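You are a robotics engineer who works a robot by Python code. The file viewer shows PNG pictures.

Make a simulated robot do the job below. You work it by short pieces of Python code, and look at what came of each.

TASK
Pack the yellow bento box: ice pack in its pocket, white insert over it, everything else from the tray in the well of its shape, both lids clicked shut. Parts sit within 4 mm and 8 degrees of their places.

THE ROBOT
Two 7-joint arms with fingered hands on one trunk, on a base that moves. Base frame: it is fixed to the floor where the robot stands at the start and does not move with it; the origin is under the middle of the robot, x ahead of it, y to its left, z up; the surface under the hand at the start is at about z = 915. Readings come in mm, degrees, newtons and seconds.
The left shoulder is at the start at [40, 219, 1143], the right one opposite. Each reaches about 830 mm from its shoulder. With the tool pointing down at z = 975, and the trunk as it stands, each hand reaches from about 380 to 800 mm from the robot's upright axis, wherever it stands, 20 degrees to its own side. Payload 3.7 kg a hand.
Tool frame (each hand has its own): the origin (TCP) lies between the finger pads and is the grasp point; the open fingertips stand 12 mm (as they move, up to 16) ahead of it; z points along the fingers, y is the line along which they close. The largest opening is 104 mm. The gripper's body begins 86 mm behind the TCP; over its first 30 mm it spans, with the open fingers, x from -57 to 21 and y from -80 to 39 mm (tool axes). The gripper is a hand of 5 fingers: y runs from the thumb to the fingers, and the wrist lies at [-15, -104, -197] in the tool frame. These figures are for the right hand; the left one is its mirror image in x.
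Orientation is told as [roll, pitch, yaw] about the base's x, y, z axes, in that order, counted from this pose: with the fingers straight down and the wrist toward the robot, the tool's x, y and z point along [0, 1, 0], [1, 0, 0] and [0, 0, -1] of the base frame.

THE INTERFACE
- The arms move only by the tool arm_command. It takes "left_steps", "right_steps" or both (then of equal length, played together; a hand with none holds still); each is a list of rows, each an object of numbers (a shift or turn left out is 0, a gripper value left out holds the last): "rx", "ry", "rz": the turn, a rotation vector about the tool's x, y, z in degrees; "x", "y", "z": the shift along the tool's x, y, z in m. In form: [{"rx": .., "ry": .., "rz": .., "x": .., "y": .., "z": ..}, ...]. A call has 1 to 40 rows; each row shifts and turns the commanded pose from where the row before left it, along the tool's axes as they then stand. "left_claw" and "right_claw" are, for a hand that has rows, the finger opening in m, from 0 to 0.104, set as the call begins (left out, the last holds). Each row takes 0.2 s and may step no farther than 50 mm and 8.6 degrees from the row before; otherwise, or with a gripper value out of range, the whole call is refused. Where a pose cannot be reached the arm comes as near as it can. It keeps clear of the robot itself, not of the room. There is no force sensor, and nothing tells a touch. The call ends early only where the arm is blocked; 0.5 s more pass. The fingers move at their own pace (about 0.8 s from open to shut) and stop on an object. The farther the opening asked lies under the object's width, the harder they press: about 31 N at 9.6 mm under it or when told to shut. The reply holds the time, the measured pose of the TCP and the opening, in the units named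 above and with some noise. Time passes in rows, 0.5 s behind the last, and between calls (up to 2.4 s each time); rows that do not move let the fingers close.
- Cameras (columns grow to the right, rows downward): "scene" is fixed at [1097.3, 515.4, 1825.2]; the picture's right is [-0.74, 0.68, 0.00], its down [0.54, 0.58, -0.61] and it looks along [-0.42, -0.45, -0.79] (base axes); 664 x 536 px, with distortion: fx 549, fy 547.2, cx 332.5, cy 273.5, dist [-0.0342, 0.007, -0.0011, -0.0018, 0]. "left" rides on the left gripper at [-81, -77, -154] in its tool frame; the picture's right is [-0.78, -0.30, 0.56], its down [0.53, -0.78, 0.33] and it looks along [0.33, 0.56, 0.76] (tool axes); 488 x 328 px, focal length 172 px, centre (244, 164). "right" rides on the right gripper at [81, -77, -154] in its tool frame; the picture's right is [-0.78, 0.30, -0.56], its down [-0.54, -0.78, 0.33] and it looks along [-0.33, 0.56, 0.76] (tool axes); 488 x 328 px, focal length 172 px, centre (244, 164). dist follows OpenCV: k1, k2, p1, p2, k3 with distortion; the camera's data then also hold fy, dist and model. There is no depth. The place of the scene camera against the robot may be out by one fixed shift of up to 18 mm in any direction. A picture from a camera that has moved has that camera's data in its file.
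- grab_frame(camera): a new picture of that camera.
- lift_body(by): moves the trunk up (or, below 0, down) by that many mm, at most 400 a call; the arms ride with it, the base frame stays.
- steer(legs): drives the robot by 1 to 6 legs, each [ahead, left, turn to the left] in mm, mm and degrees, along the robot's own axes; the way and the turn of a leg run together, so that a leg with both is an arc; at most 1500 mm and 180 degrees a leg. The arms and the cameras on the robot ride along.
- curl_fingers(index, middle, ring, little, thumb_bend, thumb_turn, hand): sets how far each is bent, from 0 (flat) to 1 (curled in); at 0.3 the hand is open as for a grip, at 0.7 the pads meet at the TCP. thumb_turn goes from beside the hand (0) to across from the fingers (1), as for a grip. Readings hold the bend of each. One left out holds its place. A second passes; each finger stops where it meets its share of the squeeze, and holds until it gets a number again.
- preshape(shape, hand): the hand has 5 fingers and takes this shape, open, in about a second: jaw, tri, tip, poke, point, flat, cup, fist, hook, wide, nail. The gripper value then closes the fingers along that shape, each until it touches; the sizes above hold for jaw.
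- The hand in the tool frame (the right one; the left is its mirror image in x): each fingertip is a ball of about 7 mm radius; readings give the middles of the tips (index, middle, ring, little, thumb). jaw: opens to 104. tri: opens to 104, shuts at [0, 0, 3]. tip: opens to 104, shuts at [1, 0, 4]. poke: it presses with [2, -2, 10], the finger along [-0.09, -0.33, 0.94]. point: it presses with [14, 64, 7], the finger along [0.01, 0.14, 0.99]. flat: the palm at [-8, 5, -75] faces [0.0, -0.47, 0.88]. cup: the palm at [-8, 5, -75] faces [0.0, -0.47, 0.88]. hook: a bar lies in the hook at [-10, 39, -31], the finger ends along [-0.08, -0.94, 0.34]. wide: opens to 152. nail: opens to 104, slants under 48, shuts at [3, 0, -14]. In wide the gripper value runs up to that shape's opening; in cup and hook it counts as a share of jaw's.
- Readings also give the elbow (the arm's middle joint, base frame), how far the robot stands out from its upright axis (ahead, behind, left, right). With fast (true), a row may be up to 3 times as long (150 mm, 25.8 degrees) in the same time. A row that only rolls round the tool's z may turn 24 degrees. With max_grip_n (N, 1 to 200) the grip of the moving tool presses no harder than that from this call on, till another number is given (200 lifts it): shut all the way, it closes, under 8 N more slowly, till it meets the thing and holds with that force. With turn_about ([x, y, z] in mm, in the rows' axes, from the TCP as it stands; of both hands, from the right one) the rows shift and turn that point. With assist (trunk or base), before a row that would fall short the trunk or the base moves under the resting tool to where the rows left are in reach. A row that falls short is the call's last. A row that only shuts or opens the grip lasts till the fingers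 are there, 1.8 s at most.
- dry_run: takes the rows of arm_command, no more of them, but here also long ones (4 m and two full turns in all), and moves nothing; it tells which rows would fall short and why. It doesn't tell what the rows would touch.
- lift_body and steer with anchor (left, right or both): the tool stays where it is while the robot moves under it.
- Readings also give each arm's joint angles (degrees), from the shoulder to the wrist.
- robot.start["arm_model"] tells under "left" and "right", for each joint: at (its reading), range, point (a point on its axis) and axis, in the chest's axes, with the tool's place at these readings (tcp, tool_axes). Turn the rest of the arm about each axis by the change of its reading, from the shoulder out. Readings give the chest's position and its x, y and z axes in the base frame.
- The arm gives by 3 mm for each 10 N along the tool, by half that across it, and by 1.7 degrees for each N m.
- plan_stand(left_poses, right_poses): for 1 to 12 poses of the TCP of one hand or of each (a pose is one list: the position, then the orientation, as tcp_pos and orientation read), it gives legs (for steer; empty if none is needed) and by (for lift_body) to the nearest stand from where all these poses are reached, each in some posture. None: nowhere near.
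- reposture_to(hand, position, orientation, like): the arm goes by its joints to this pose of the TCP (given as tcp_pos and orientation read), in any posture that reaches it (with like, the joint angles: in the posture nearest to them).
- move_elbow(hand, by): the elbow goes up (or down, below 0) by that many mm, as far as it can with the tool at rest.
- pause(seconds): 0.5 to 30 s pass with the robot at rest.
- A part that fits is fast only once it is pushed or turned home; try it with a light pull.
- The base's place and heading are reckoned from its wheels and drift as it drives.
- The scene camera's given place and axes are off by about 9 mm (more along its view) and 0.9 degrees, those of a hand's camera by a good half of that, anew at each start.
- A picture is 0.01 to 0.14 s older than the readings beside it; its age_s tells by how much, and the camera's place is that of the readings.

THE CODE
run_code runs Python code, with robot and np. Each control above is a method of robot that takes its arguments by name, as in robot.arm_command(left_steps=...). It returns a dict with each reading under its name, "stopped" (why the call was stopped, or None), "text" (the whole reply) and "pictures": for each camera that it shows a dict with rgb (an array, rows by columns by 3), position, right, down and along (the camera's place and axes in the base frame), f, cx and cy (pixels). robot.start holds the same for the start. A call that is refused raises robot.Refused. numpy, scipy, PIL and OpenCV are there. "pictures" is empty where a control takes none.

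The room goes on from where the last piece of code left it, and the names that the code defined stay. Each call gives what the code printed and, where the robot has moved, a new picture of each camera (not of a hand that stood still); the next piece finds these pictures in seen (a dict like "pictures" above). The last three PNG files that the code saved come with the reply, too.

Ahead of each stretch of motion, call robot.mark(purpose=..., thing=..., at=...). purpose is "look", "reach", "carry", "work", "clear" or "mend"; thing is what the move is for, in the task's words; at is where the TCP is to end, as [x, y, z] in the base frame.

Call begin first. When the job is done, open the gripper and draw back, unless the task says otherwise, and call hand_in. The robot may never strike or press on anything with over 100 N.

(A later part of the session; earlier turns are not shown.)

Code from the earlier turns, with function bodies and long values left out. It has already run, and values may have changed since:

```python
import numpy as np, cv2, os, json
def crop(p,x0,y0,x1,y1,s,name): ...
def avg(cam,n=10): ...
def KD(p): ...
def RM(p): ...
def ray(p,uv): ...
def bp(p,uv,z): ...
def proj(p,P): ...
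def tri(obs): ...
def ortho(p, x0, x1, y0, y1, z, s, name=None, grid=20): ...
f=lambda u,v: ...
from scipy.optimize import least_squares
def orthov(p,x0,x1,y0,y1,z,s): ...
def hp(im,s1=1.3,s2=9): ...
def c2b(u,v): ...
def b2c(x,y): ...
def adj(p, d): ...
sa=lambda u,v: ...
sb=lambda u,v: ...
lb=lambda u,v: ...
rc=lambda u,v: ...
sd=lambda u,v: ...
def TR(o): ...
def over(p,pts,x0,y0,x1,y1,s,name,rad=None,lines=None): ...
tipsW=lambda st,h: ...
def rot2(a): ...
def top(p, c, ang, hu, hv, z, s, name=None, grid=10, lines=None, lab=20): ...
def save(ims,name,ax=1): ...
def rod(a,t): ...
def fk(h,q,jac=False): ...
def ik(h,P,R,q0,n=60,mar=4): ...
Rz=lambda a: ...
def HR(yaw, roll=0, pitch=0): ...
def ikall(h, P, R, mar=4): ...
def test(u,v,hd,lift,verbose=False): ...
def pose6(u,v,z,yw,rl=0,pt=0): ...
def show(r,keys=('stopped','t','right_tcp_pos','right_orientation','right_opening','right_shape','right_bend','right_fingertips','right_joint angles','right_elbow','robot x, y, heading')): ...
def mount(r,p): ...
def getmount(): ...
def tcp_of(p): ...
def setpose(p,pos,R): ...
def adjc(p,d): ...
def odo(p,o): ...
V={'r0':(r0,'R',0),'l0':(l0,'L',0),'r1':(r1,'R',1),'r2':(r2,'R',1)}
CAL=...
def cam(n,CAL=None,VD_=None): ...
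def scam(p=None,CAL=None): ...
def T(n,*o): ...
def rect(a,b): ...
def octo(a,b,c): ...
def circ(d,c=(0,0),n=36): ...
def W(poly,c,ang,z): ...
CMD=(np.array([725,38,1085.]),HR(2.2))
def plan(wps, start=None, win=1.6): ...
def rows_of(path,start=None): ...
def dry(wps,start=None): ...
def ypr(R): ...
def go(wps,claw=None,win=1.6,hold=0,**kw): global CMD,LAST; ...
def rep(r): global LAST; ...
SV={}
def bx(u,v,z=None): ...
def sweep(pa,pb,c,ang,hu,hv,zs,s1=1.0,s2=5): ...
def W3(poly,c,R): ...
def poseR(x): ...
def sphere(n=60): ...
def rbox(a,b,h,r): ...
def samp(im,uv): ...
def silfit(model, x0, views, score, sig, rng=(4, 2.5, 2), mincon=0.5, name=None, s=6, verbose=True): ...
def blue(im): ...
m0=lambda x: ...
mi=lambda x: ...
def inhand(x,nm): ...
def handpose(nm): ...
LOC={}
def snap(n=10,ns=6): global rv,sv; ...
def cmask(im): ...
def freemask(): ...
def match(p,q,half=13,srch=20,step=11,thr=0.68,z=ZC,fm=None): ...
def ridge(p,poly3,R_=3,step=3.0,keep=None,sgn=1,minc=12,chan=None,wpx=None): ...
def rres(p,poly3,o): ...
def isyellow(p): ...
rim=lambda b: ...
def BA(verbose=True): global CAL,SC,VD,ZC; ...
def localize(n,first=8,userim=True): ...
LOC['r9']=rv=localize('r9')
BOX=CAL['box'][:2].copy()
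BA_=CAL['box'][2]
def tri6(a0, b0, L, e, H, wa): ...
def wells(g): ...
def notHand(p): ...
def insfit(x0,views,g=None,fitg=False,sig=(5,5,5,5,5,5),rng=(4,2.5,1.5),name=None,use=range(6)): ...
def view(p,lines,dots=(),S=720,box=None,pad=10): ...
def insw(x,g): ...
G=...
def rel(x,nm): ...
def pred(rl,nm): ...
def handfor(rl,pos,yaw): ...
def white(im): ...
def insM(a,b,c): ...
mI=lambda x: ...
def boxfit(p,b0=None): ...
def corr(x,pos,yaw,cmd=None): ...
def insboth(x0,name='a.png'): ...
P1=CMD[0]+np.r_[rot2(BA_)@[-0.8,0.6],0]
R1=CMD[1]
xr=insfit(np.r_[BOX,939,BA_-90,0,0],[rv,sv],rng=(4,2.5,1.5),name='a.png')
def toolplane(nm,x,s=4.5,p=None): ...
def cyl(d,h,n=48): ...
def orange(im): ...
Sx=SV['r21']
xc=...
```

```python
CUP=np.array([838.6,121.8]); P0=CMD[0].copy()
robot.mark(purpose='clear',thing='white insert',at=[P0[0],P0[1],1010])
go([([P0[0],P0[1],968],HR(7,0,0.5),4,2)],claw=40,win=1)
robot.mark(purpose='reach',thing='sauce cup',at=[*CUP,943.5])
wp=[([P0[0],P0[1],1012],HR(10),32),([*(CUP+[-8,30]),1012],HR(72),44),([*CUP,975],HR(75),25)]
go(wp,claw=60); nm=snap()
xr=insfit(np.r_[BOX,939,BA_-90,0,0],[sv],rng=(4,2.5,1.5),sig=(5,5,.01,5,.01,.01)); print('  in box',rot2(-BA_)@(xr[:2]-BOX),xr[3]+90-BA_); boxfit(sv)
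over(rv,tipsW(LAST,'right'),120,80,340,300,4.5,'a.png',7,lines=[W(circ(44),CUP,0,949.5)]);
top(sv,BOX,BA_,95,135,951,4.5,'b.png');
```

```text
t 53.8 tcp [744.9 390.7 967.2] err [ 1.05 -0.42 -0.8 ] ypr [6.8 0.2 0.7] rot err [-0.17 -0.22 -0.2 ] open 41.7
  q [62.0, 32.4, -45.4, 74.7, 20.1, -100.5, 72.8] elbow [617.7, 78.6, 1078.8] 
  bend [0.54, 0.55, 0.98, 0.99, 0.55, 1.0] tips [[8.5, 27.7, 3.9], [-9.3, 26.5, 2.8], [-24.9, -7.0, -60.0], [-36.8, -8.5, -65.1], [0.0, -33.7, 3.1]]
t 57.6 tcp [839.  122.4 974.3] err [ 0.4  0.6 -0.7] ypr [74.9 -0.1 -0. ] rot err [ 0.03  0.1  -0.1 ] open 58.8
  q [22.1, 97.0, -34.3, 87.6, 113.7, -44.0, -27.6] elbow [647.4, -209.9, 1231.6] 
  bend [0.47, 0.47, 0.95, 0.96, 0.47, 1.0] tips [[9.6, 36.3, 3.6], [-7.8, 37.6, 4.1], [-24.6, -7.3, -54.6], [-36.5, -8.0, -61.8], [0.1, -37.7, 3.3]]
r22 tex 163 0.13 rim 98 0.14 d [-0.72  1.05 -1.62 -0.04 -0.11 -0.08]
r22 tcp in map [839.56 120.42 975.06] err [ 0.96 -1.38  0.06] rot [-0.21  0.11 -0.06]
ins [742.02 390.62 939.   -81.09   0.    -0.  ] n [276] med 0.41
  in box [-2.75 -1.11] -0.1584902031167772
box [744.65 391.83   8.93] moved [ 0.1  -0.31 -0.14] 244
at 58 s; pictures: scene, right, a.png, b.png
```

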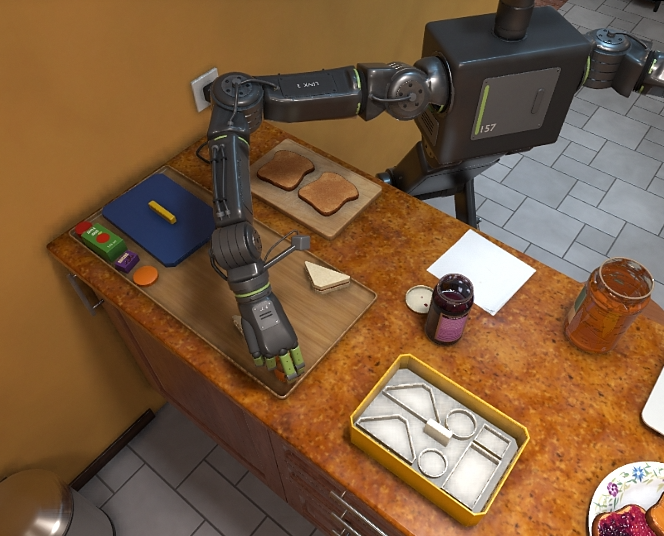

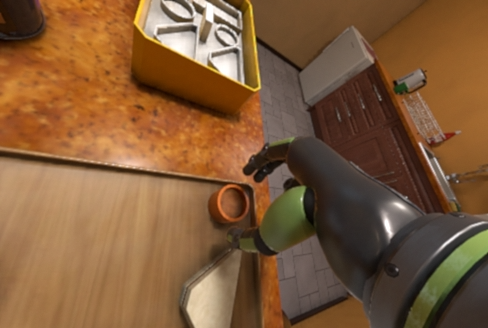

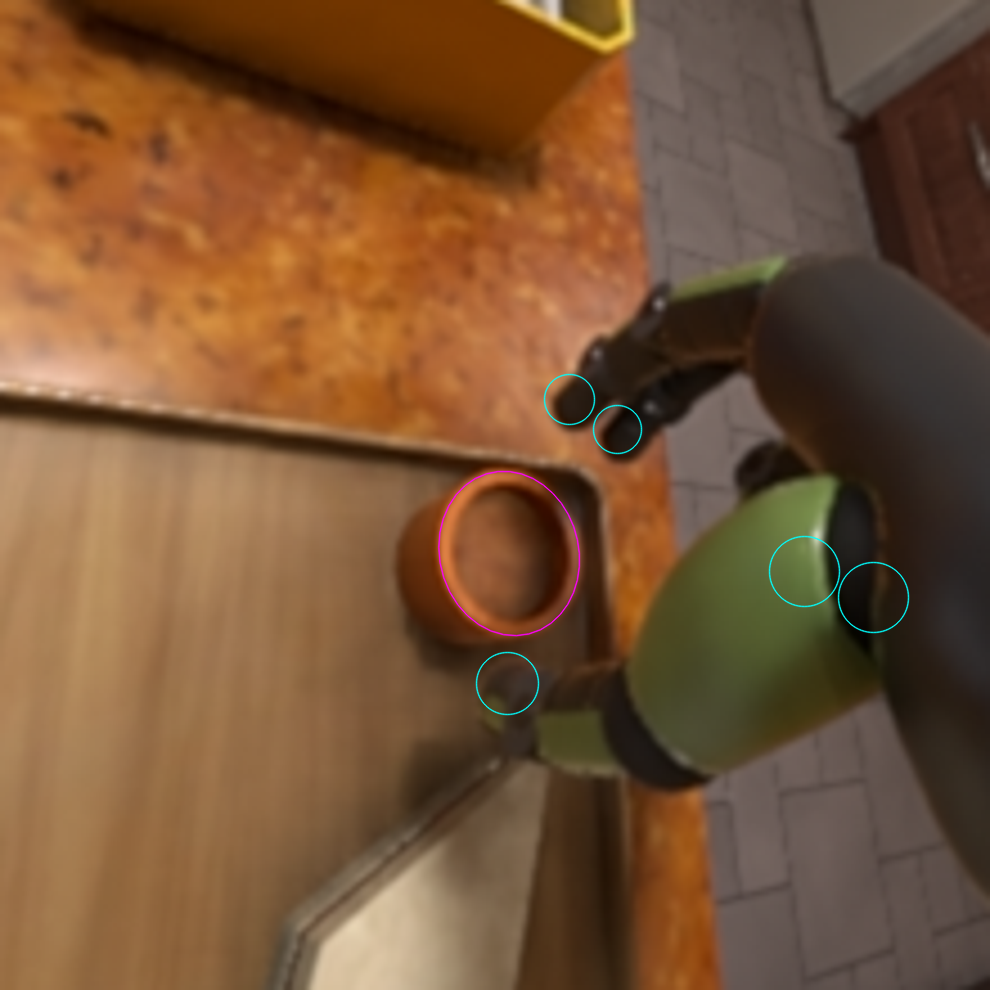

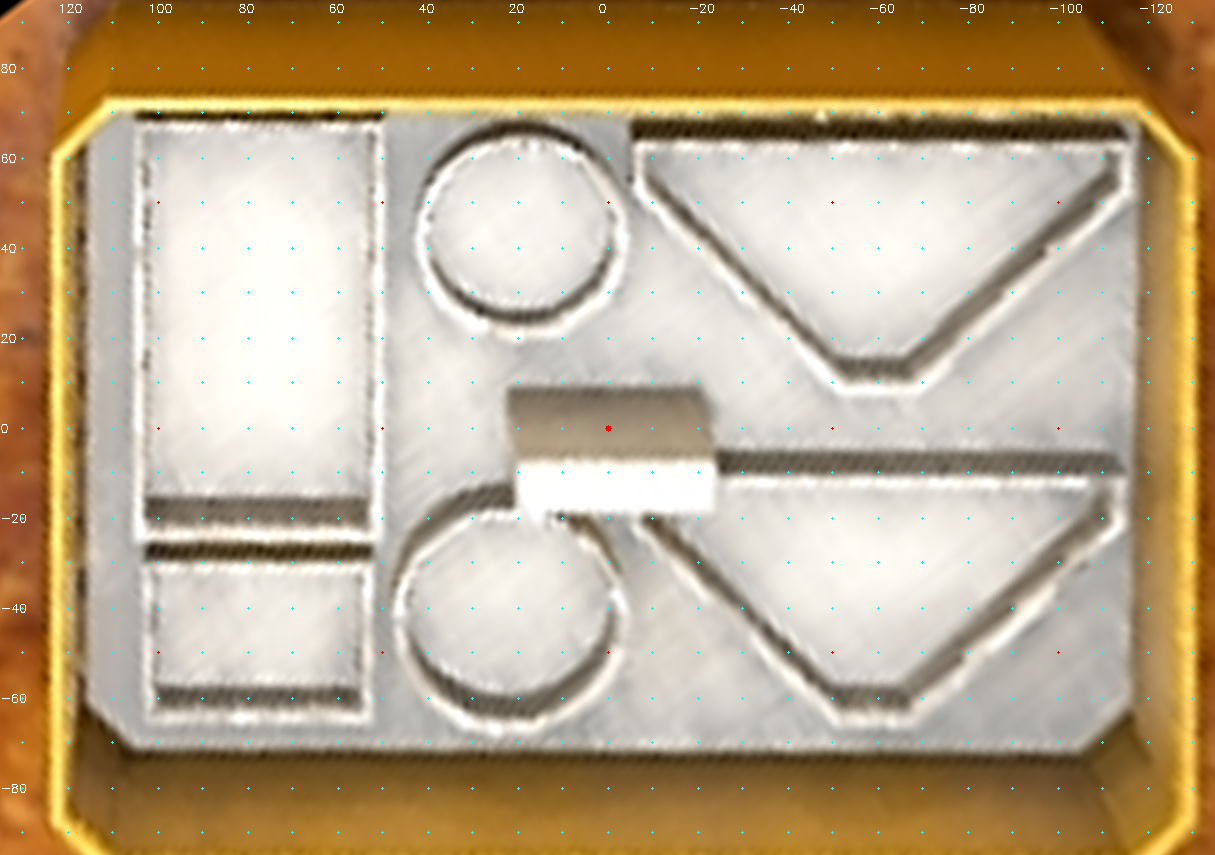

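```python
xr=insfit(np.r_[BOX,942,BA_-90,3,0],[rv,sv],rng=(4,2.5,1.5),sig=(5,5,10,5,10,10),name='a.png'); print('  in box',rot2(-BA_)@(xr[:2]-BOX),xr[3]+90-BA_)
crop(rv,120,0,280,120,8,'b.png')
crop(sv,340,345,540,535,6,'c.png')
```

```text
ins [744.59 391.07 943.06 -80.81   4.1   -0.67] n [166, 352] med 0.55
  in box [-0.14 -1.07] 0.12138026073942143
at 58 s; pictures: a.png, b.png, c.png
```

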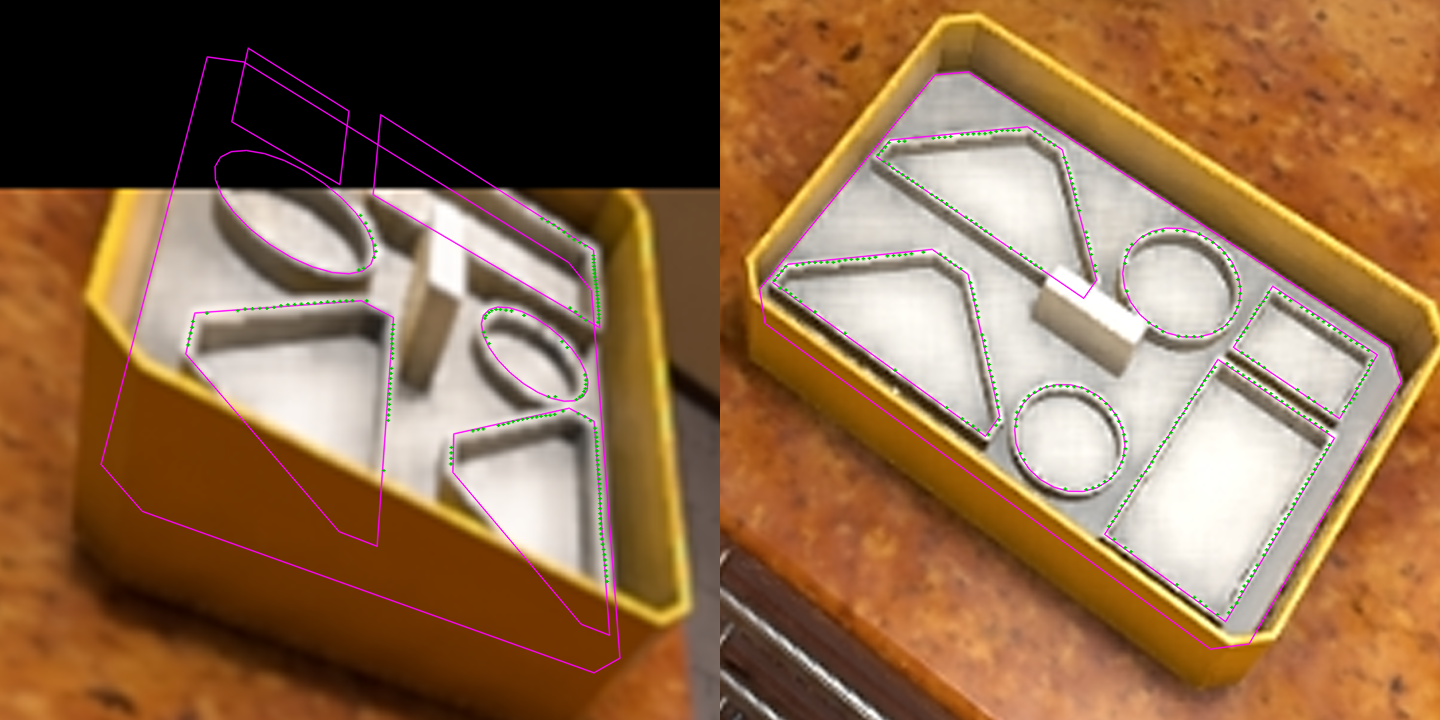

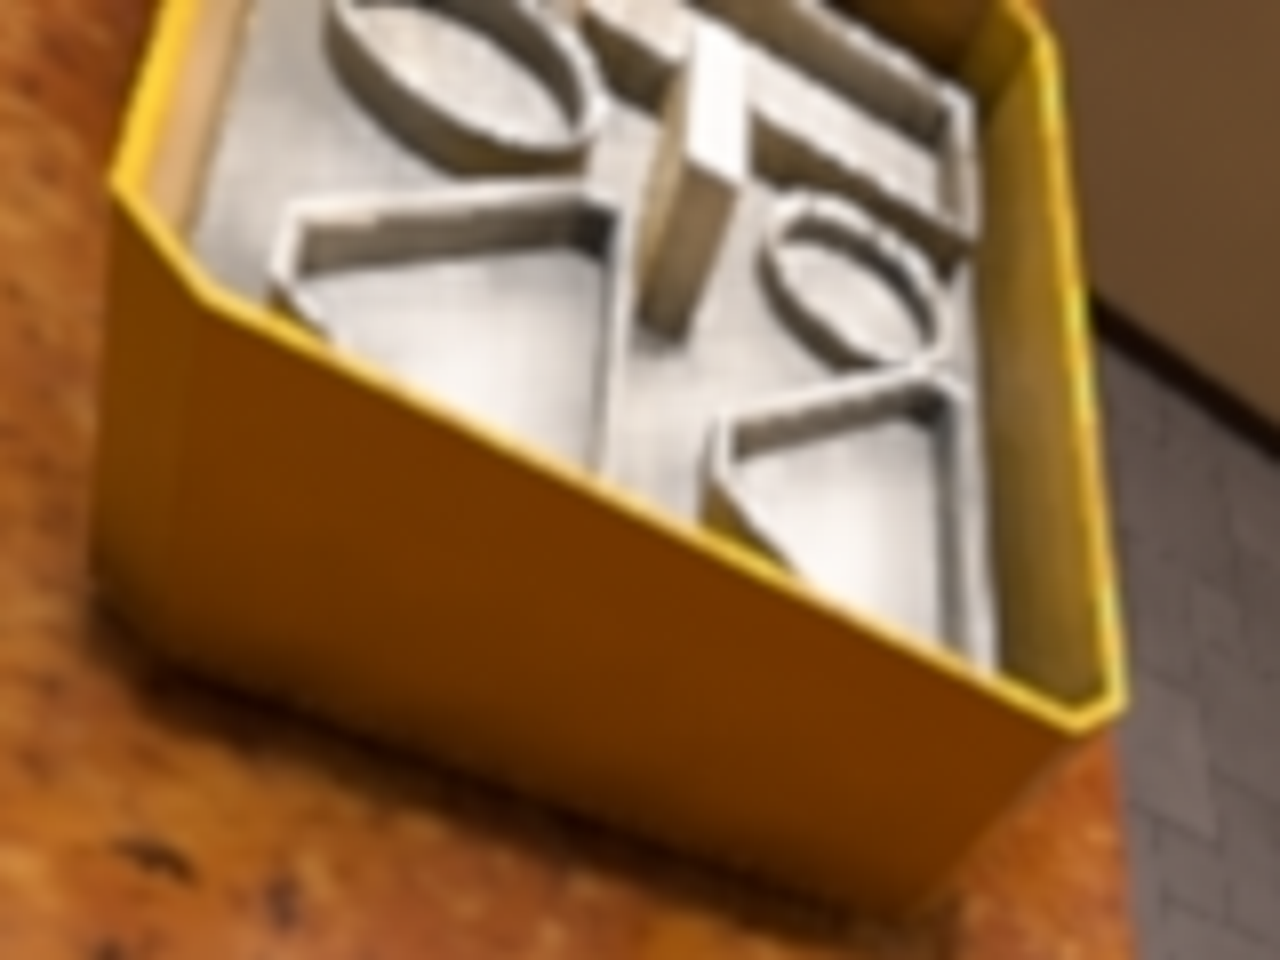

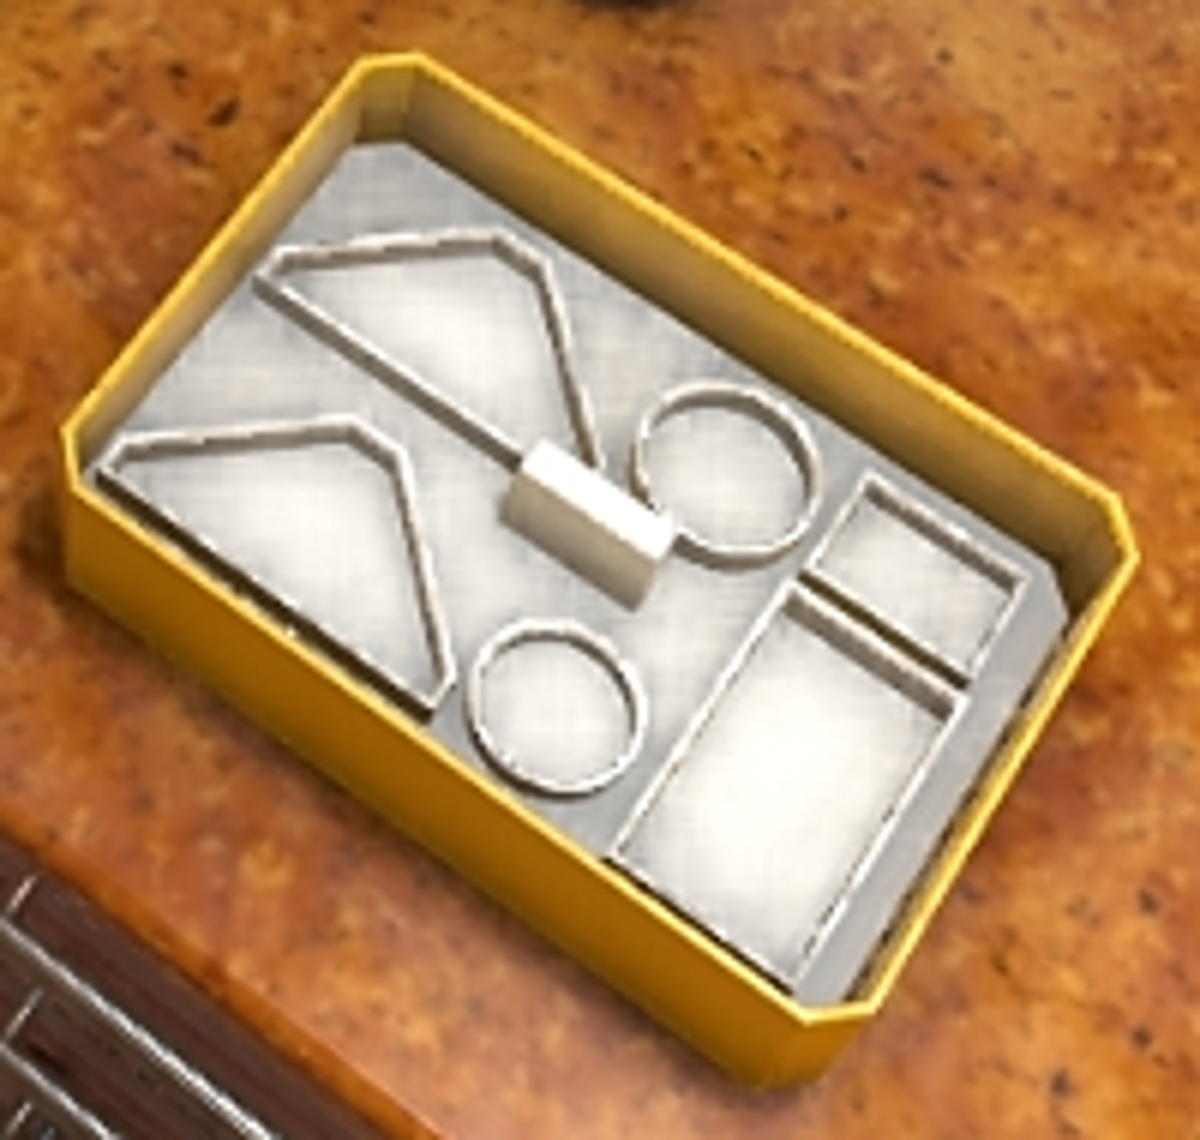

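```python
robot.mark(purpose='mend',thing='white insert',at=list(bx(36,-50,950)))
wp=[([*(CUP+[-5,10]),1010],HR(68),30),(bx(36,-55,1015),HR(BA_+3),40),(bx(36,-50,975),HR(BA_,0,3),22),(bx(36,-50,962),HR(BA_,0,3),10),(bx(36,-50,949),HR(BA_,0,3),5)]
go(wp,claw=4); nm=snap()
xr=insfit(np.r_[BOX,939,BA_-90,1,0],[rv,sv],rng=(4,2.5,1.5),sig=(5,5,10,5,10,10),name='a.png'); print('  in box',rot2(-BA_)@(xr[:2]-BOX),xr[3]+90-BA_); boxfit(sv);
```

```text
t 61.3 tcp [784.8 351.1 958.4] err [-3.19  2.66  9.4 ] ypr [ 9.1 -0.6  3.4] rot err [ 0.65 -0.3   0.06] open 5.7
  q [54.5, 39.0, -38.8, 79.7, 18.1, -94.8, 67.8] elbow [631.5, 36.3, 1066.2] 
  bend [0.68, 0.69, 0.95, 0.96, 0.68, 1.0] tips [[7.7, 10.0, 4.0], [-8.5, 9.8, 2.6], [-24.7, -7.4, -56.1], [-36.3, -7.3, -62.0], [-0.4, -8.7, 1.9]]
r23 tex 6 0.51 rim 108 0.08 d [-0.47  0.    1.35  0.11 -0.07 -0.17]
r23 tcp in map [786.76 351.79 957.58] err [-1.23  3.35  8.58] rot [ 0.63 -0.28  0.19]
ins [744.76 391.38 942.79 -81.02   3.26  -0.98] n [275, 251] med 0.68
  in box [ 0.08 -0.78] -0.09094159162251714
box [744.93 391.79   9.06] moved [ 0.38 -0.35 -0.02] 221
at 61 s; pictures: scene, right, left, a.png
```

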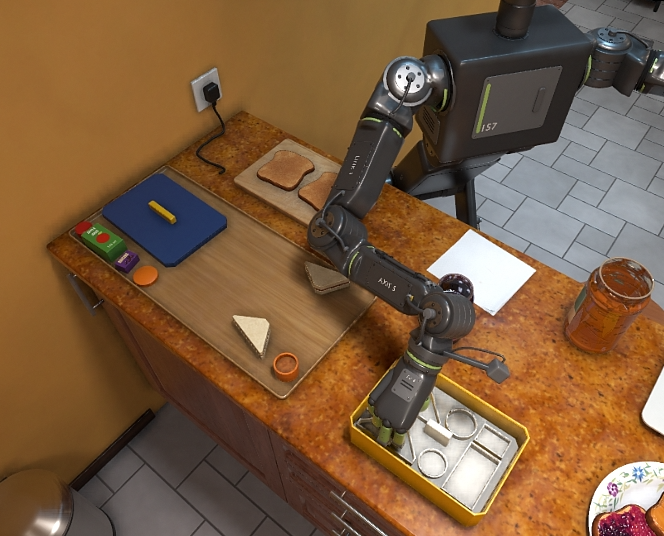

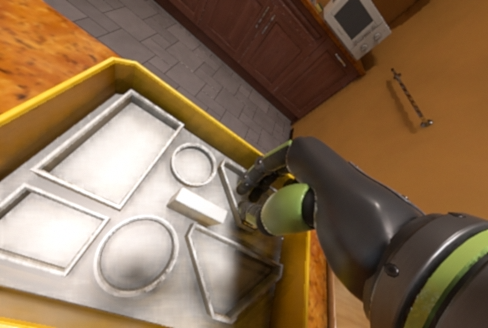

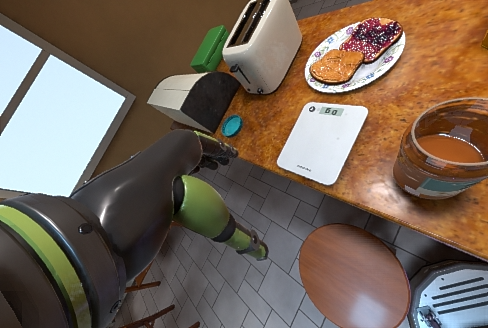

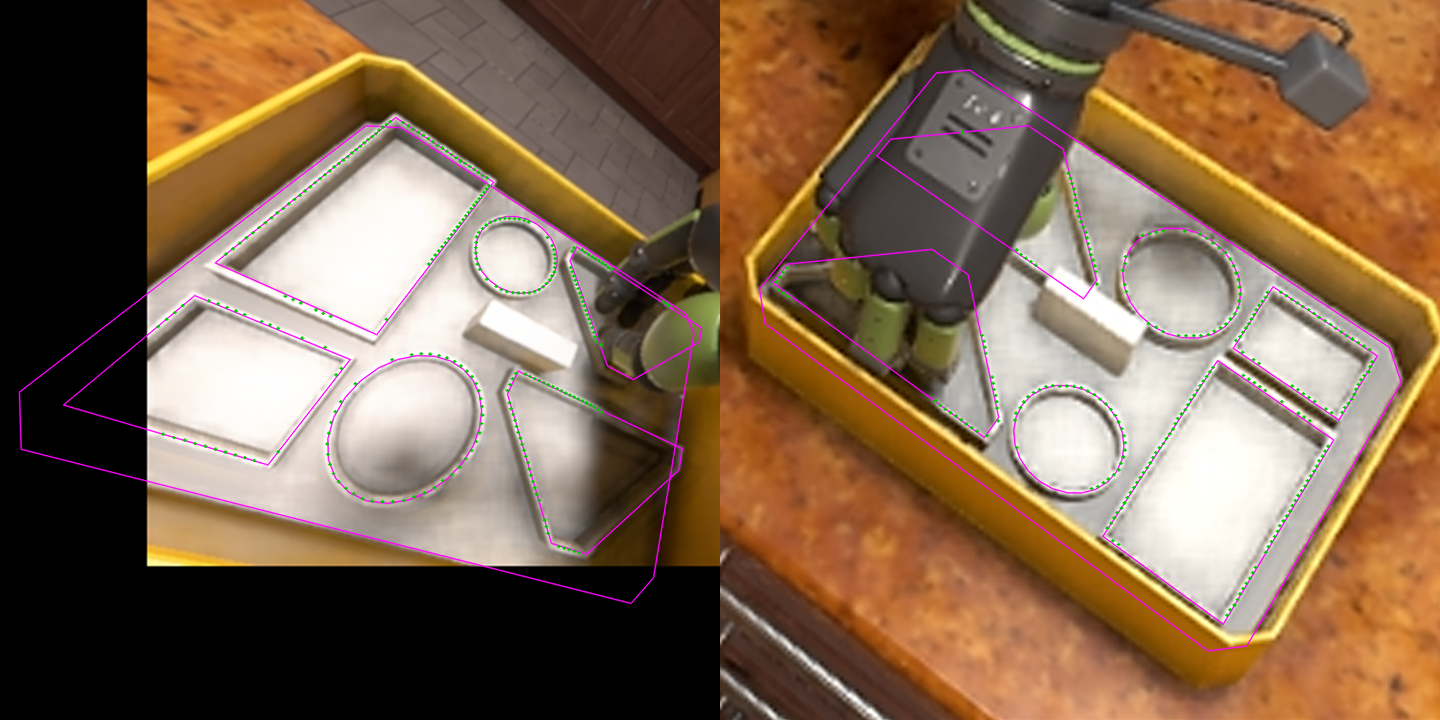

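```python
go([(bx(36,-50,964),HR(BA_,0,3),10)],win=1); nm=snap()
def wellz(x,views,i):
    y=np.zeros(3)
    for R_ in (3,2,1.5):
        w0=insw(x,G)[i]; obs=[ridge(p,w0+y,R_=R_,keep=notHand(p),minc=9,step=2) for p in views]
        s=least_squares(lambda y:np.concatenate([rres(p,w0+y,o)/.4 for p,o in zip(views,obs)]+[y/20]),y,loss='cauchy'); y=s.x
    return y,[len(o) for o in obs]
xl=np.r_[744.8,391.3,942,-81,0,0]
for i,n in enumerate(['S1','S2','cheese','cup','juice','raisin']):
    y,k=wellz(xl,[SV['r22'],LOC['r22'],LOC['r23'],rv],i); print(n,rot2(-BA_)@y[:2],'plate z',942+y[2].round(1),k)
crop(rv,0,40,330,328,4.2,'a.png')
crop(V['r5'][0],50,60,370,328,4.2,'b.png')
```

```text
t 63.1 tcp [788.4 349.5 964.1] err [0.41 1.06 0.1 ] ypr [ 9.1 -0.2  3. ] rot err [0.2  0.03 0.04] open 4.3
  q [55.4, 39.2, -38.5, 79.9, 18.6, -96.1, 66.8] elbow [635.9, 33.0, 1068.2] 
  bend [0.69, 0.68, 0.95, 0.96, 0.68, 1.0] tips [[8.1, 8.8, 4.4], [-7.6, 9.0, 4.1], [-24.7, -7.4, -56.1], [-36.3, -7.3, -62.0], [0.1, -11.0, 3.2]]
r24 tex 9 0.36 rim 99 0.11 d [-0.8  -1.07  0.11  0.01  0.26 -0.14]
r24 tcp in map [789.85 350.41 964.27] err [1.86 1.96 0.27] rot [-0.05 -0.08  0.08]
S1 [-0.29  1.49] plate z 946.2 [75, 70, 44, 28]
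S2 [-0.47  0.82] plate z 941.3 [102, 53, 66, 28]
cheese [-1.21  0.67] plate z 944.2 [37, 32, 44, 46]
cup [-0.05  0.75] plate z 942.1 [58, 17, 70, 44]
juice [-0.25 -0.2 ] plate z 944.7 [108, 36, 61, 56]
Traceback (most recent call last):
  File "code54", line 7, in wellz
    s=least_squares(lambda y:np.concatenate([rres(p,w0+y,o)/.4 for p,o in zip(views,obs)]+[y/20]),y,loss='cauchy'); y=s.x
  File "code54", line 7, in <lambda>
    s=least_squares(lambda y:np.concatenate([rres(p,w0+y,o)/.4 for p,o in zip(views,obs)]+[y/20]),y,loss='cauchy'); y=s.x
                                             ~~~~^^^^^^^^^^
  File "code31", line 23, in rres
    return ((proj(p,X)-o[:,4:6])*o[:,2:4]).sum(1)
             ~~~~^^^^^
  File "code2", line 32, in proj
    return uv.reshape(-1,2)
           ^^^^^^^^^^
AttributeError: 'NoneType' object has no attribute 'reshape'
at 63 s; pictures: scene, right
```

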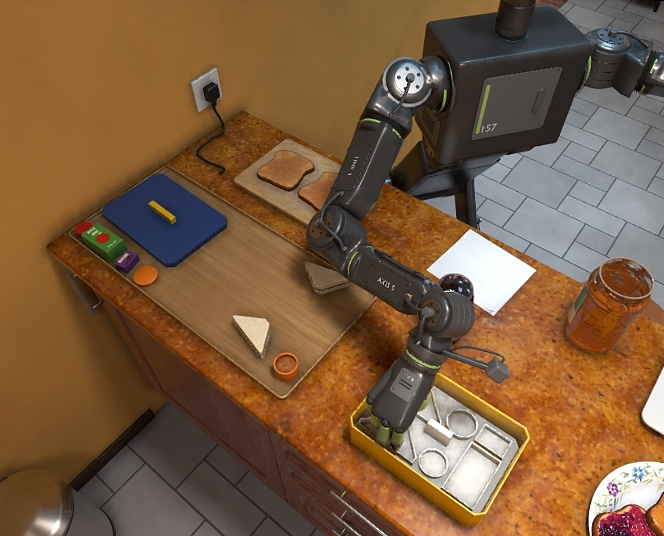

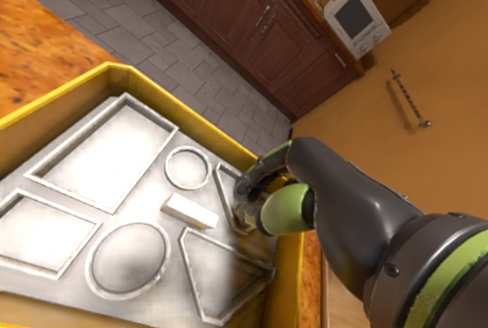

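```python
_proj=proj
def proj(p,P):
    P=np.array(P,float).reshape(-1,3)
    return _proj(p,P) if len(P) else np.zeros((0,2))
m=dict(SV['r11']); m['rgb']=np.mean([SV[k]['rgb'].astype(float) for k in ('r11','r12','r13')],0).astype(np.uint8); SICE=m
crop(m,375,390,500,495,10,'a.png')
crop(V['r5'][0],50,60,370,328,4.2,'b.png')
crop(V['r10'][0],20,40,380,328,3.8,'c.png')
```

```text
at 63 s; pictures: a.png, b.png, c.png
```

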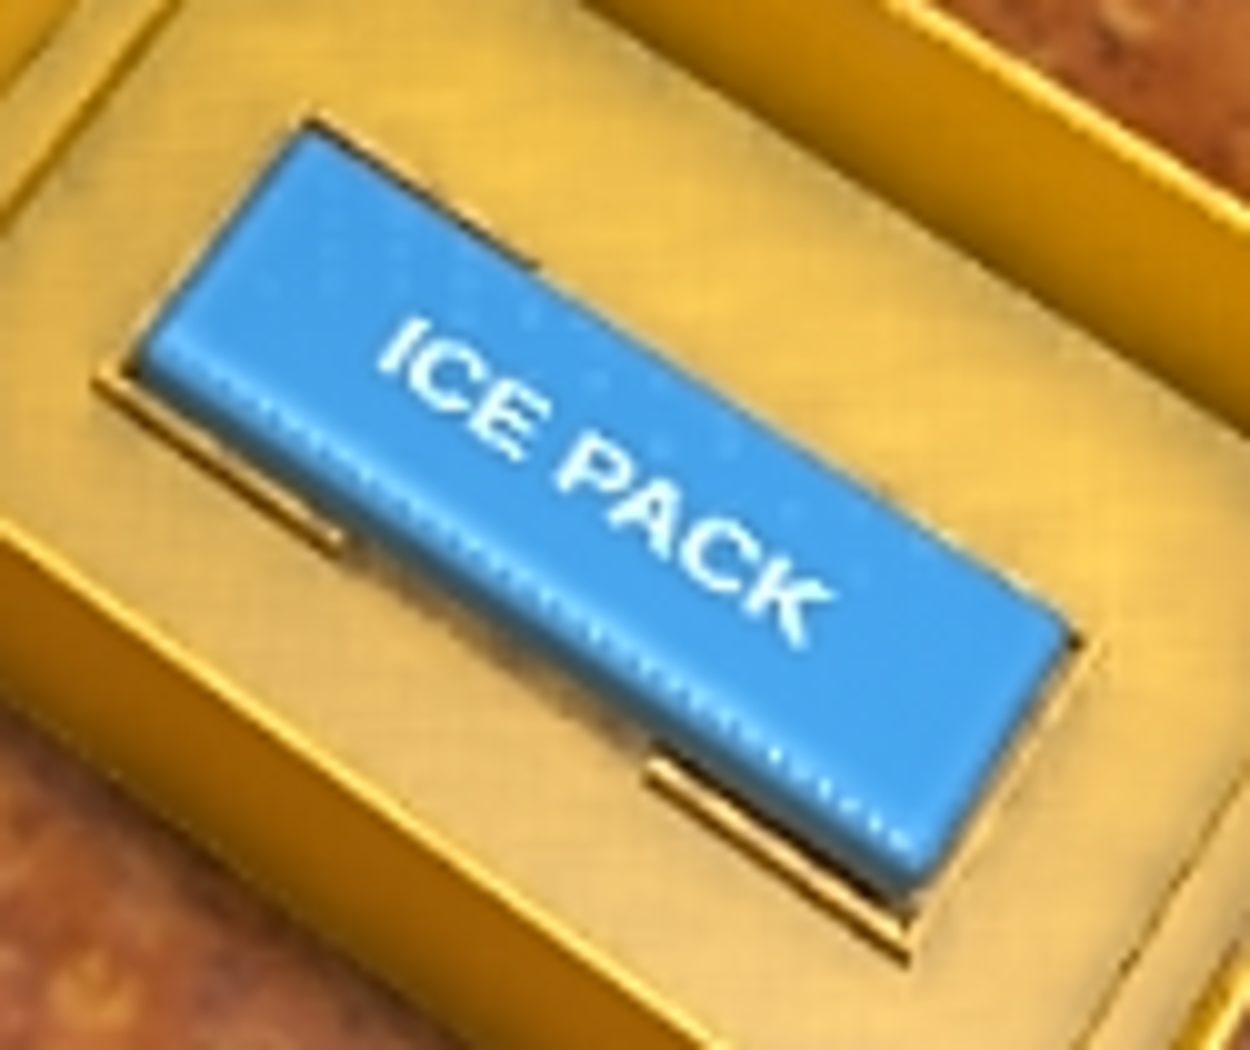

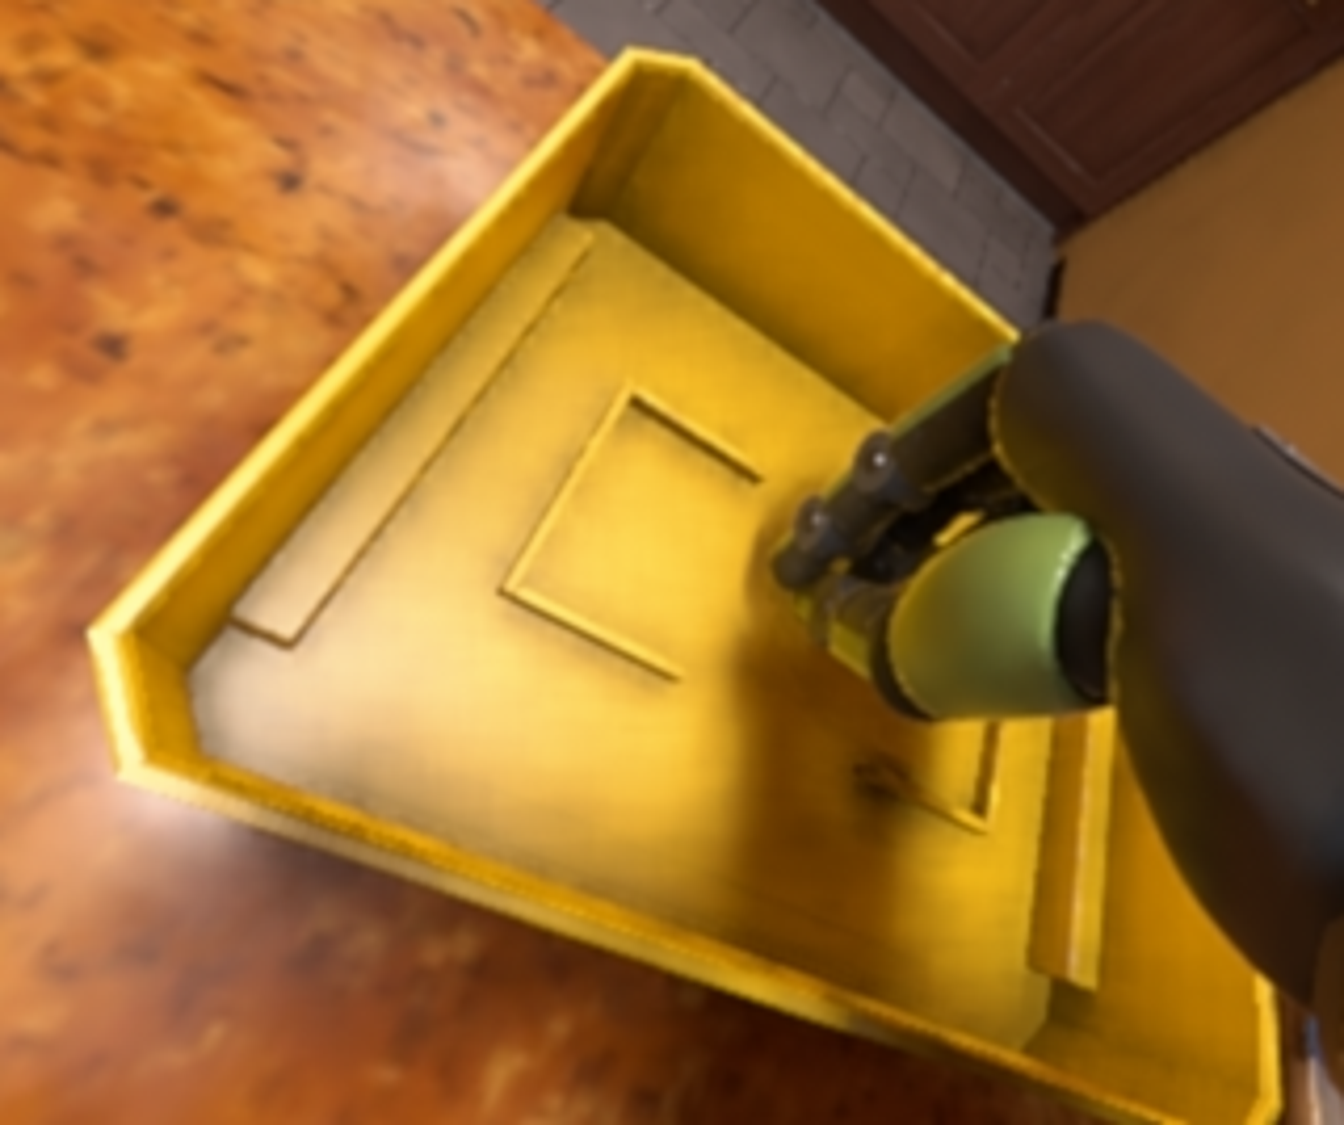

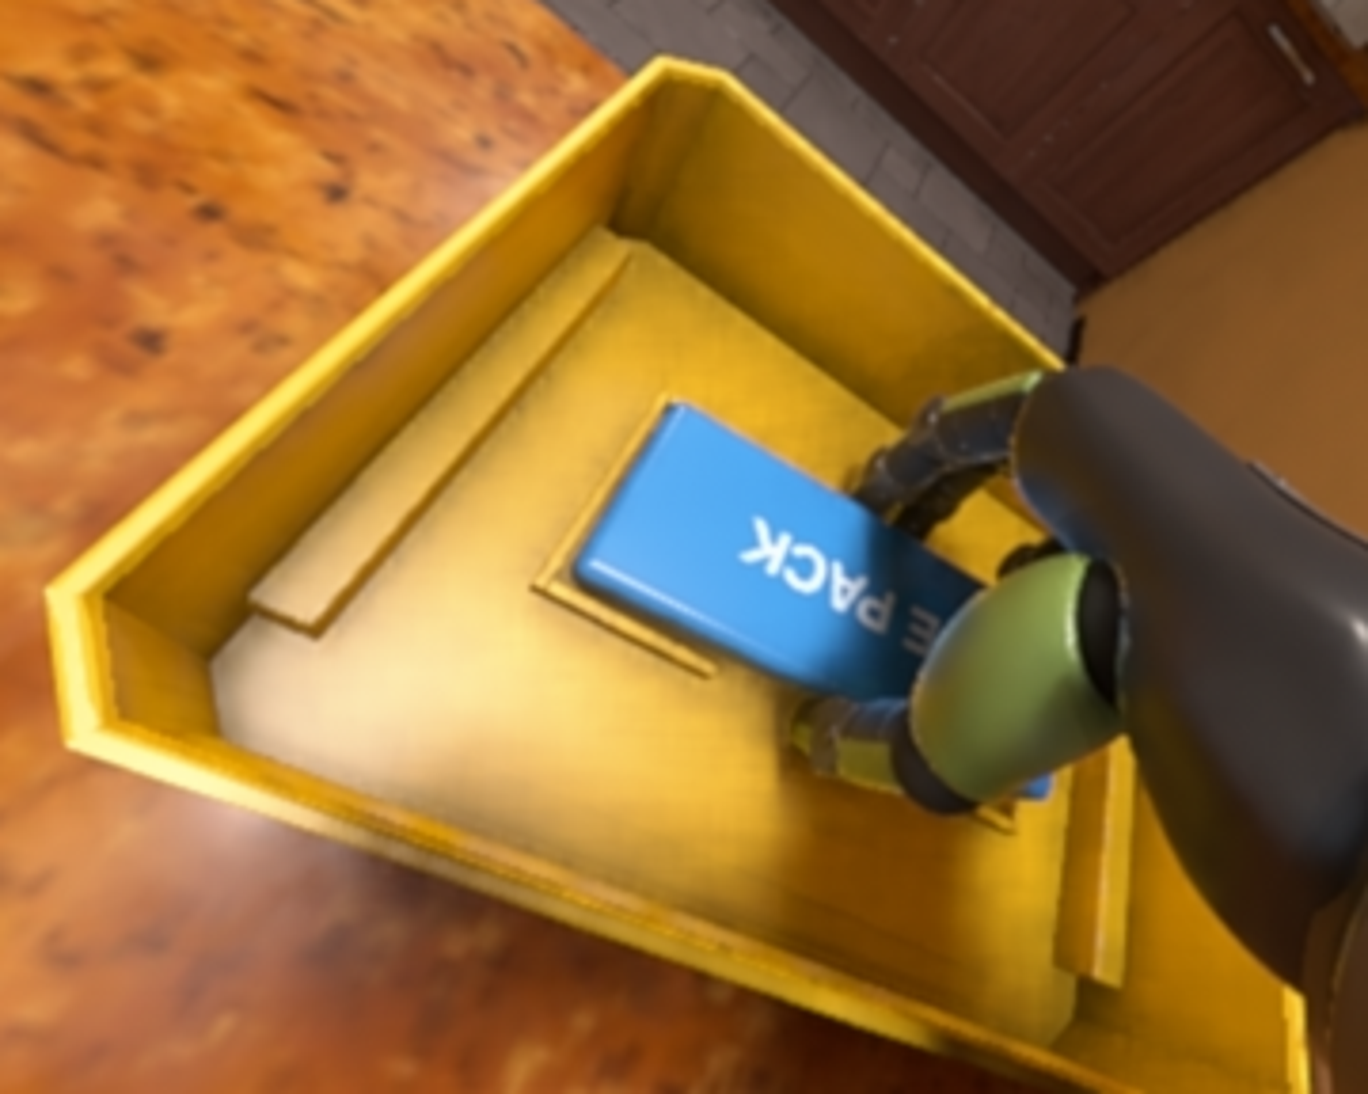

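```python
robot.mark(purpose='mend',thing='white insert',at=list(bx(-1.4,-0.8,969.5)))
Rg=HR(BA_,0,3); K=np.array([-1.5,-1.0,0])
wp=[(bx(27,-48,996),Rg,20),(bx(-1.4,-0.8,998)+K,Rg,28),(bx(-1.4,-0.8,969.5)+K,Rg,12)]
go(wp,claw=24,win=1.2); nm=snap()
over(rv,tipsW(LAST,'right'),170,120,330,280,6,'a.png',7);
```

```text
t 65.1 tcp [742.6 390.3 969.2] err [ 0.8   0.17 -0.3 ] ypr [ 9.1 -0.2  3. ] rot err [0.2  0.03 0.04] open 21.9
  q [59.0, 32.1, -42.2, 78.0, 15.9, -100.1, 70.4] elbow [616.4, 72.0, 1071.9] 
  bend [0.61, 0.6, 0.95, 0.96, 0.62, 1.0] tips [[8.2, 18.4, 4.5], [-7.4, 19.6, 3.5], [-24.7, -7.4, -56.1], [-36.3, -7.3, -62.0], [-0.3, -20.2, 2.9]]
r25 tex 17 0.3 rim 160 0.15 d [-0.69 -3.16  1.54 -0.37 -0.21 -0.13]
r25 tcp in map [744.88 391.63 968.89] err [ 3.07  1.5  -0.61] rot [-0.02  0.36 -0.05]
at 65 s; pictures: scene, right, a.png
```

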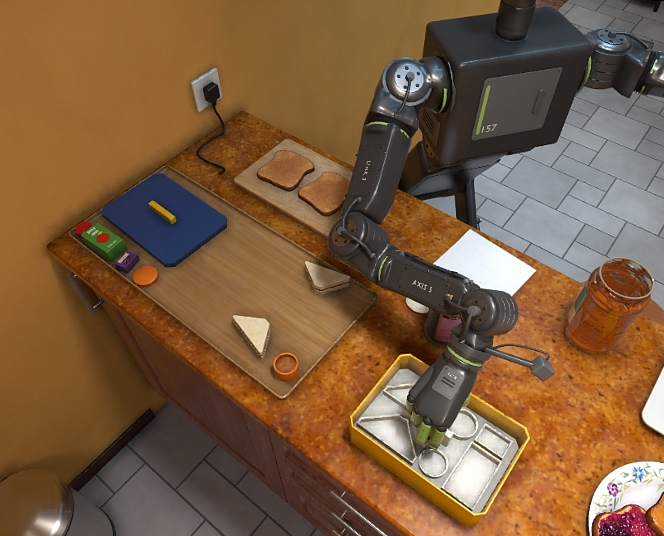

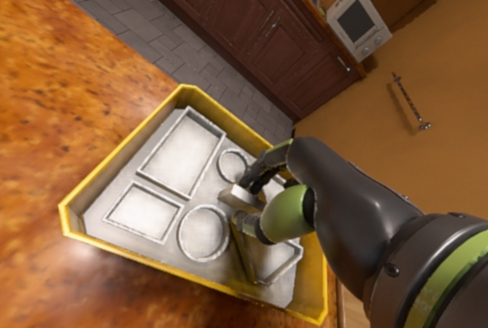

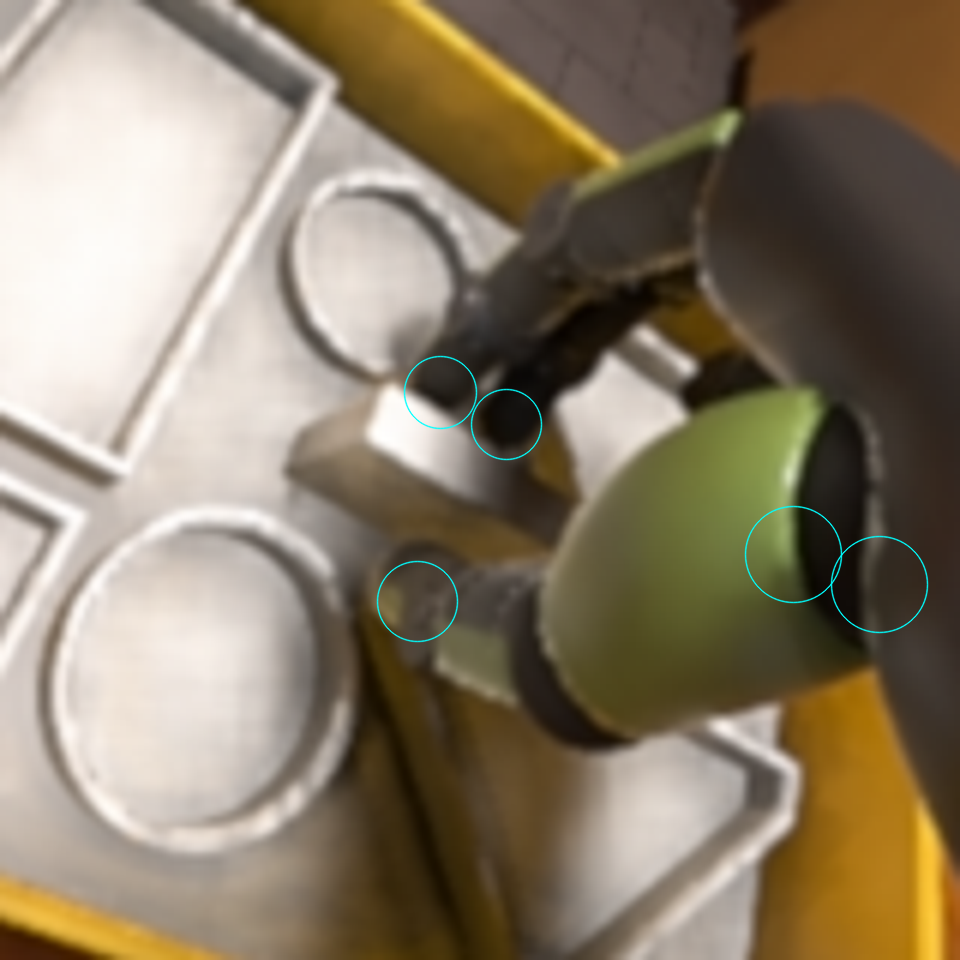

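```python
go([],claw=0,hold=1,max_grip_n=9)
P0=CMD[0].copy()
go([(P0+[0.5,0,12],HR(BA_,0,1),7),(P0+[0.5,0,45],HR(BA_,0,1),12),(P0+[0.5,0,64],HR(BA_,0,1),16)],win=1.2); nm=snap(6,4)
xo,xr=insboth(np.r_[BOX,1005,BA_-90,0,0]); boxfit(sv); rI=rel(xo,nm); print(rI[0])
```

```text
t 66.2 tcp [742.8 390.8 969.1] err [ 1.    0.67 -0.4 ] ypr [ 9.1 -0.2  3. ] rot err [0.2  0.03 0.04] open 7.2
  q [59.1, 32.0, -42.2, 77.8, 15.9, -100.0, 70.4] elbow [616.4, 72.0, 1071.9] 
  bend [0.67, 0.67, 0.96, 0.98, 0.67, 1.0] tips [[9.0, 11.0, 3.7], [-8.6, 10.7, 3.8], [-25.2, -6.8, -56.0], [-35.8, -8.0, -63.5], [-0.5, -11.6, 2.7]]
t 68.3 tcp [ 744.4  391.6 1033.5] err [2.1  1.47 0.  ] ypr [ 9.1 -0.   1.2] rot err [ 0.03 -0.2   0.03] open 6.0
  q [66.8, 31.6, -41.3, 76.6, 19.3, -106.3, 66.2] elbow [621.9, 89.3, 1101.4] 
  bend [0.67, 0.67, 1.0, 1.0, 0.67, 1.0] tips [[9.1, 10.0, 3.7], [-7.9, 10.2, 4.4], [-25.3, -4.8, -65.1], [-37.0, -5.4, -71.1], [-0.5, -11.6, 2.7]]
r26 tex 39 0.17 rim 34 0.11 d [ 0.83 -4.9   1.06 -0.32  0.01 -0.38]
r26 tcp in map [ 746.11  392.78 1033.77] err [3.8  2.65 0.27] rot [-0.4   0.    0.18]
fit [ 745.37  392.15 1009.73  -80.82    2.28   -0.73] n [433, 376] med 0.46
  in box [ 0.81 -0.12] 0.10393421954717752
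ins [ 745.44  392.64 1008.61  -80.66    1.45   -0.67] n [142, 292] med 0.55
  in box [0.95 0.35] 0.270859187313512
box [745.05 391.56   9.04] moved [ 0.49 -0.58 -0.03] 118
[-0.34 -1.22 24.02]
at 68 s; pictures: scene, right, a.png
```

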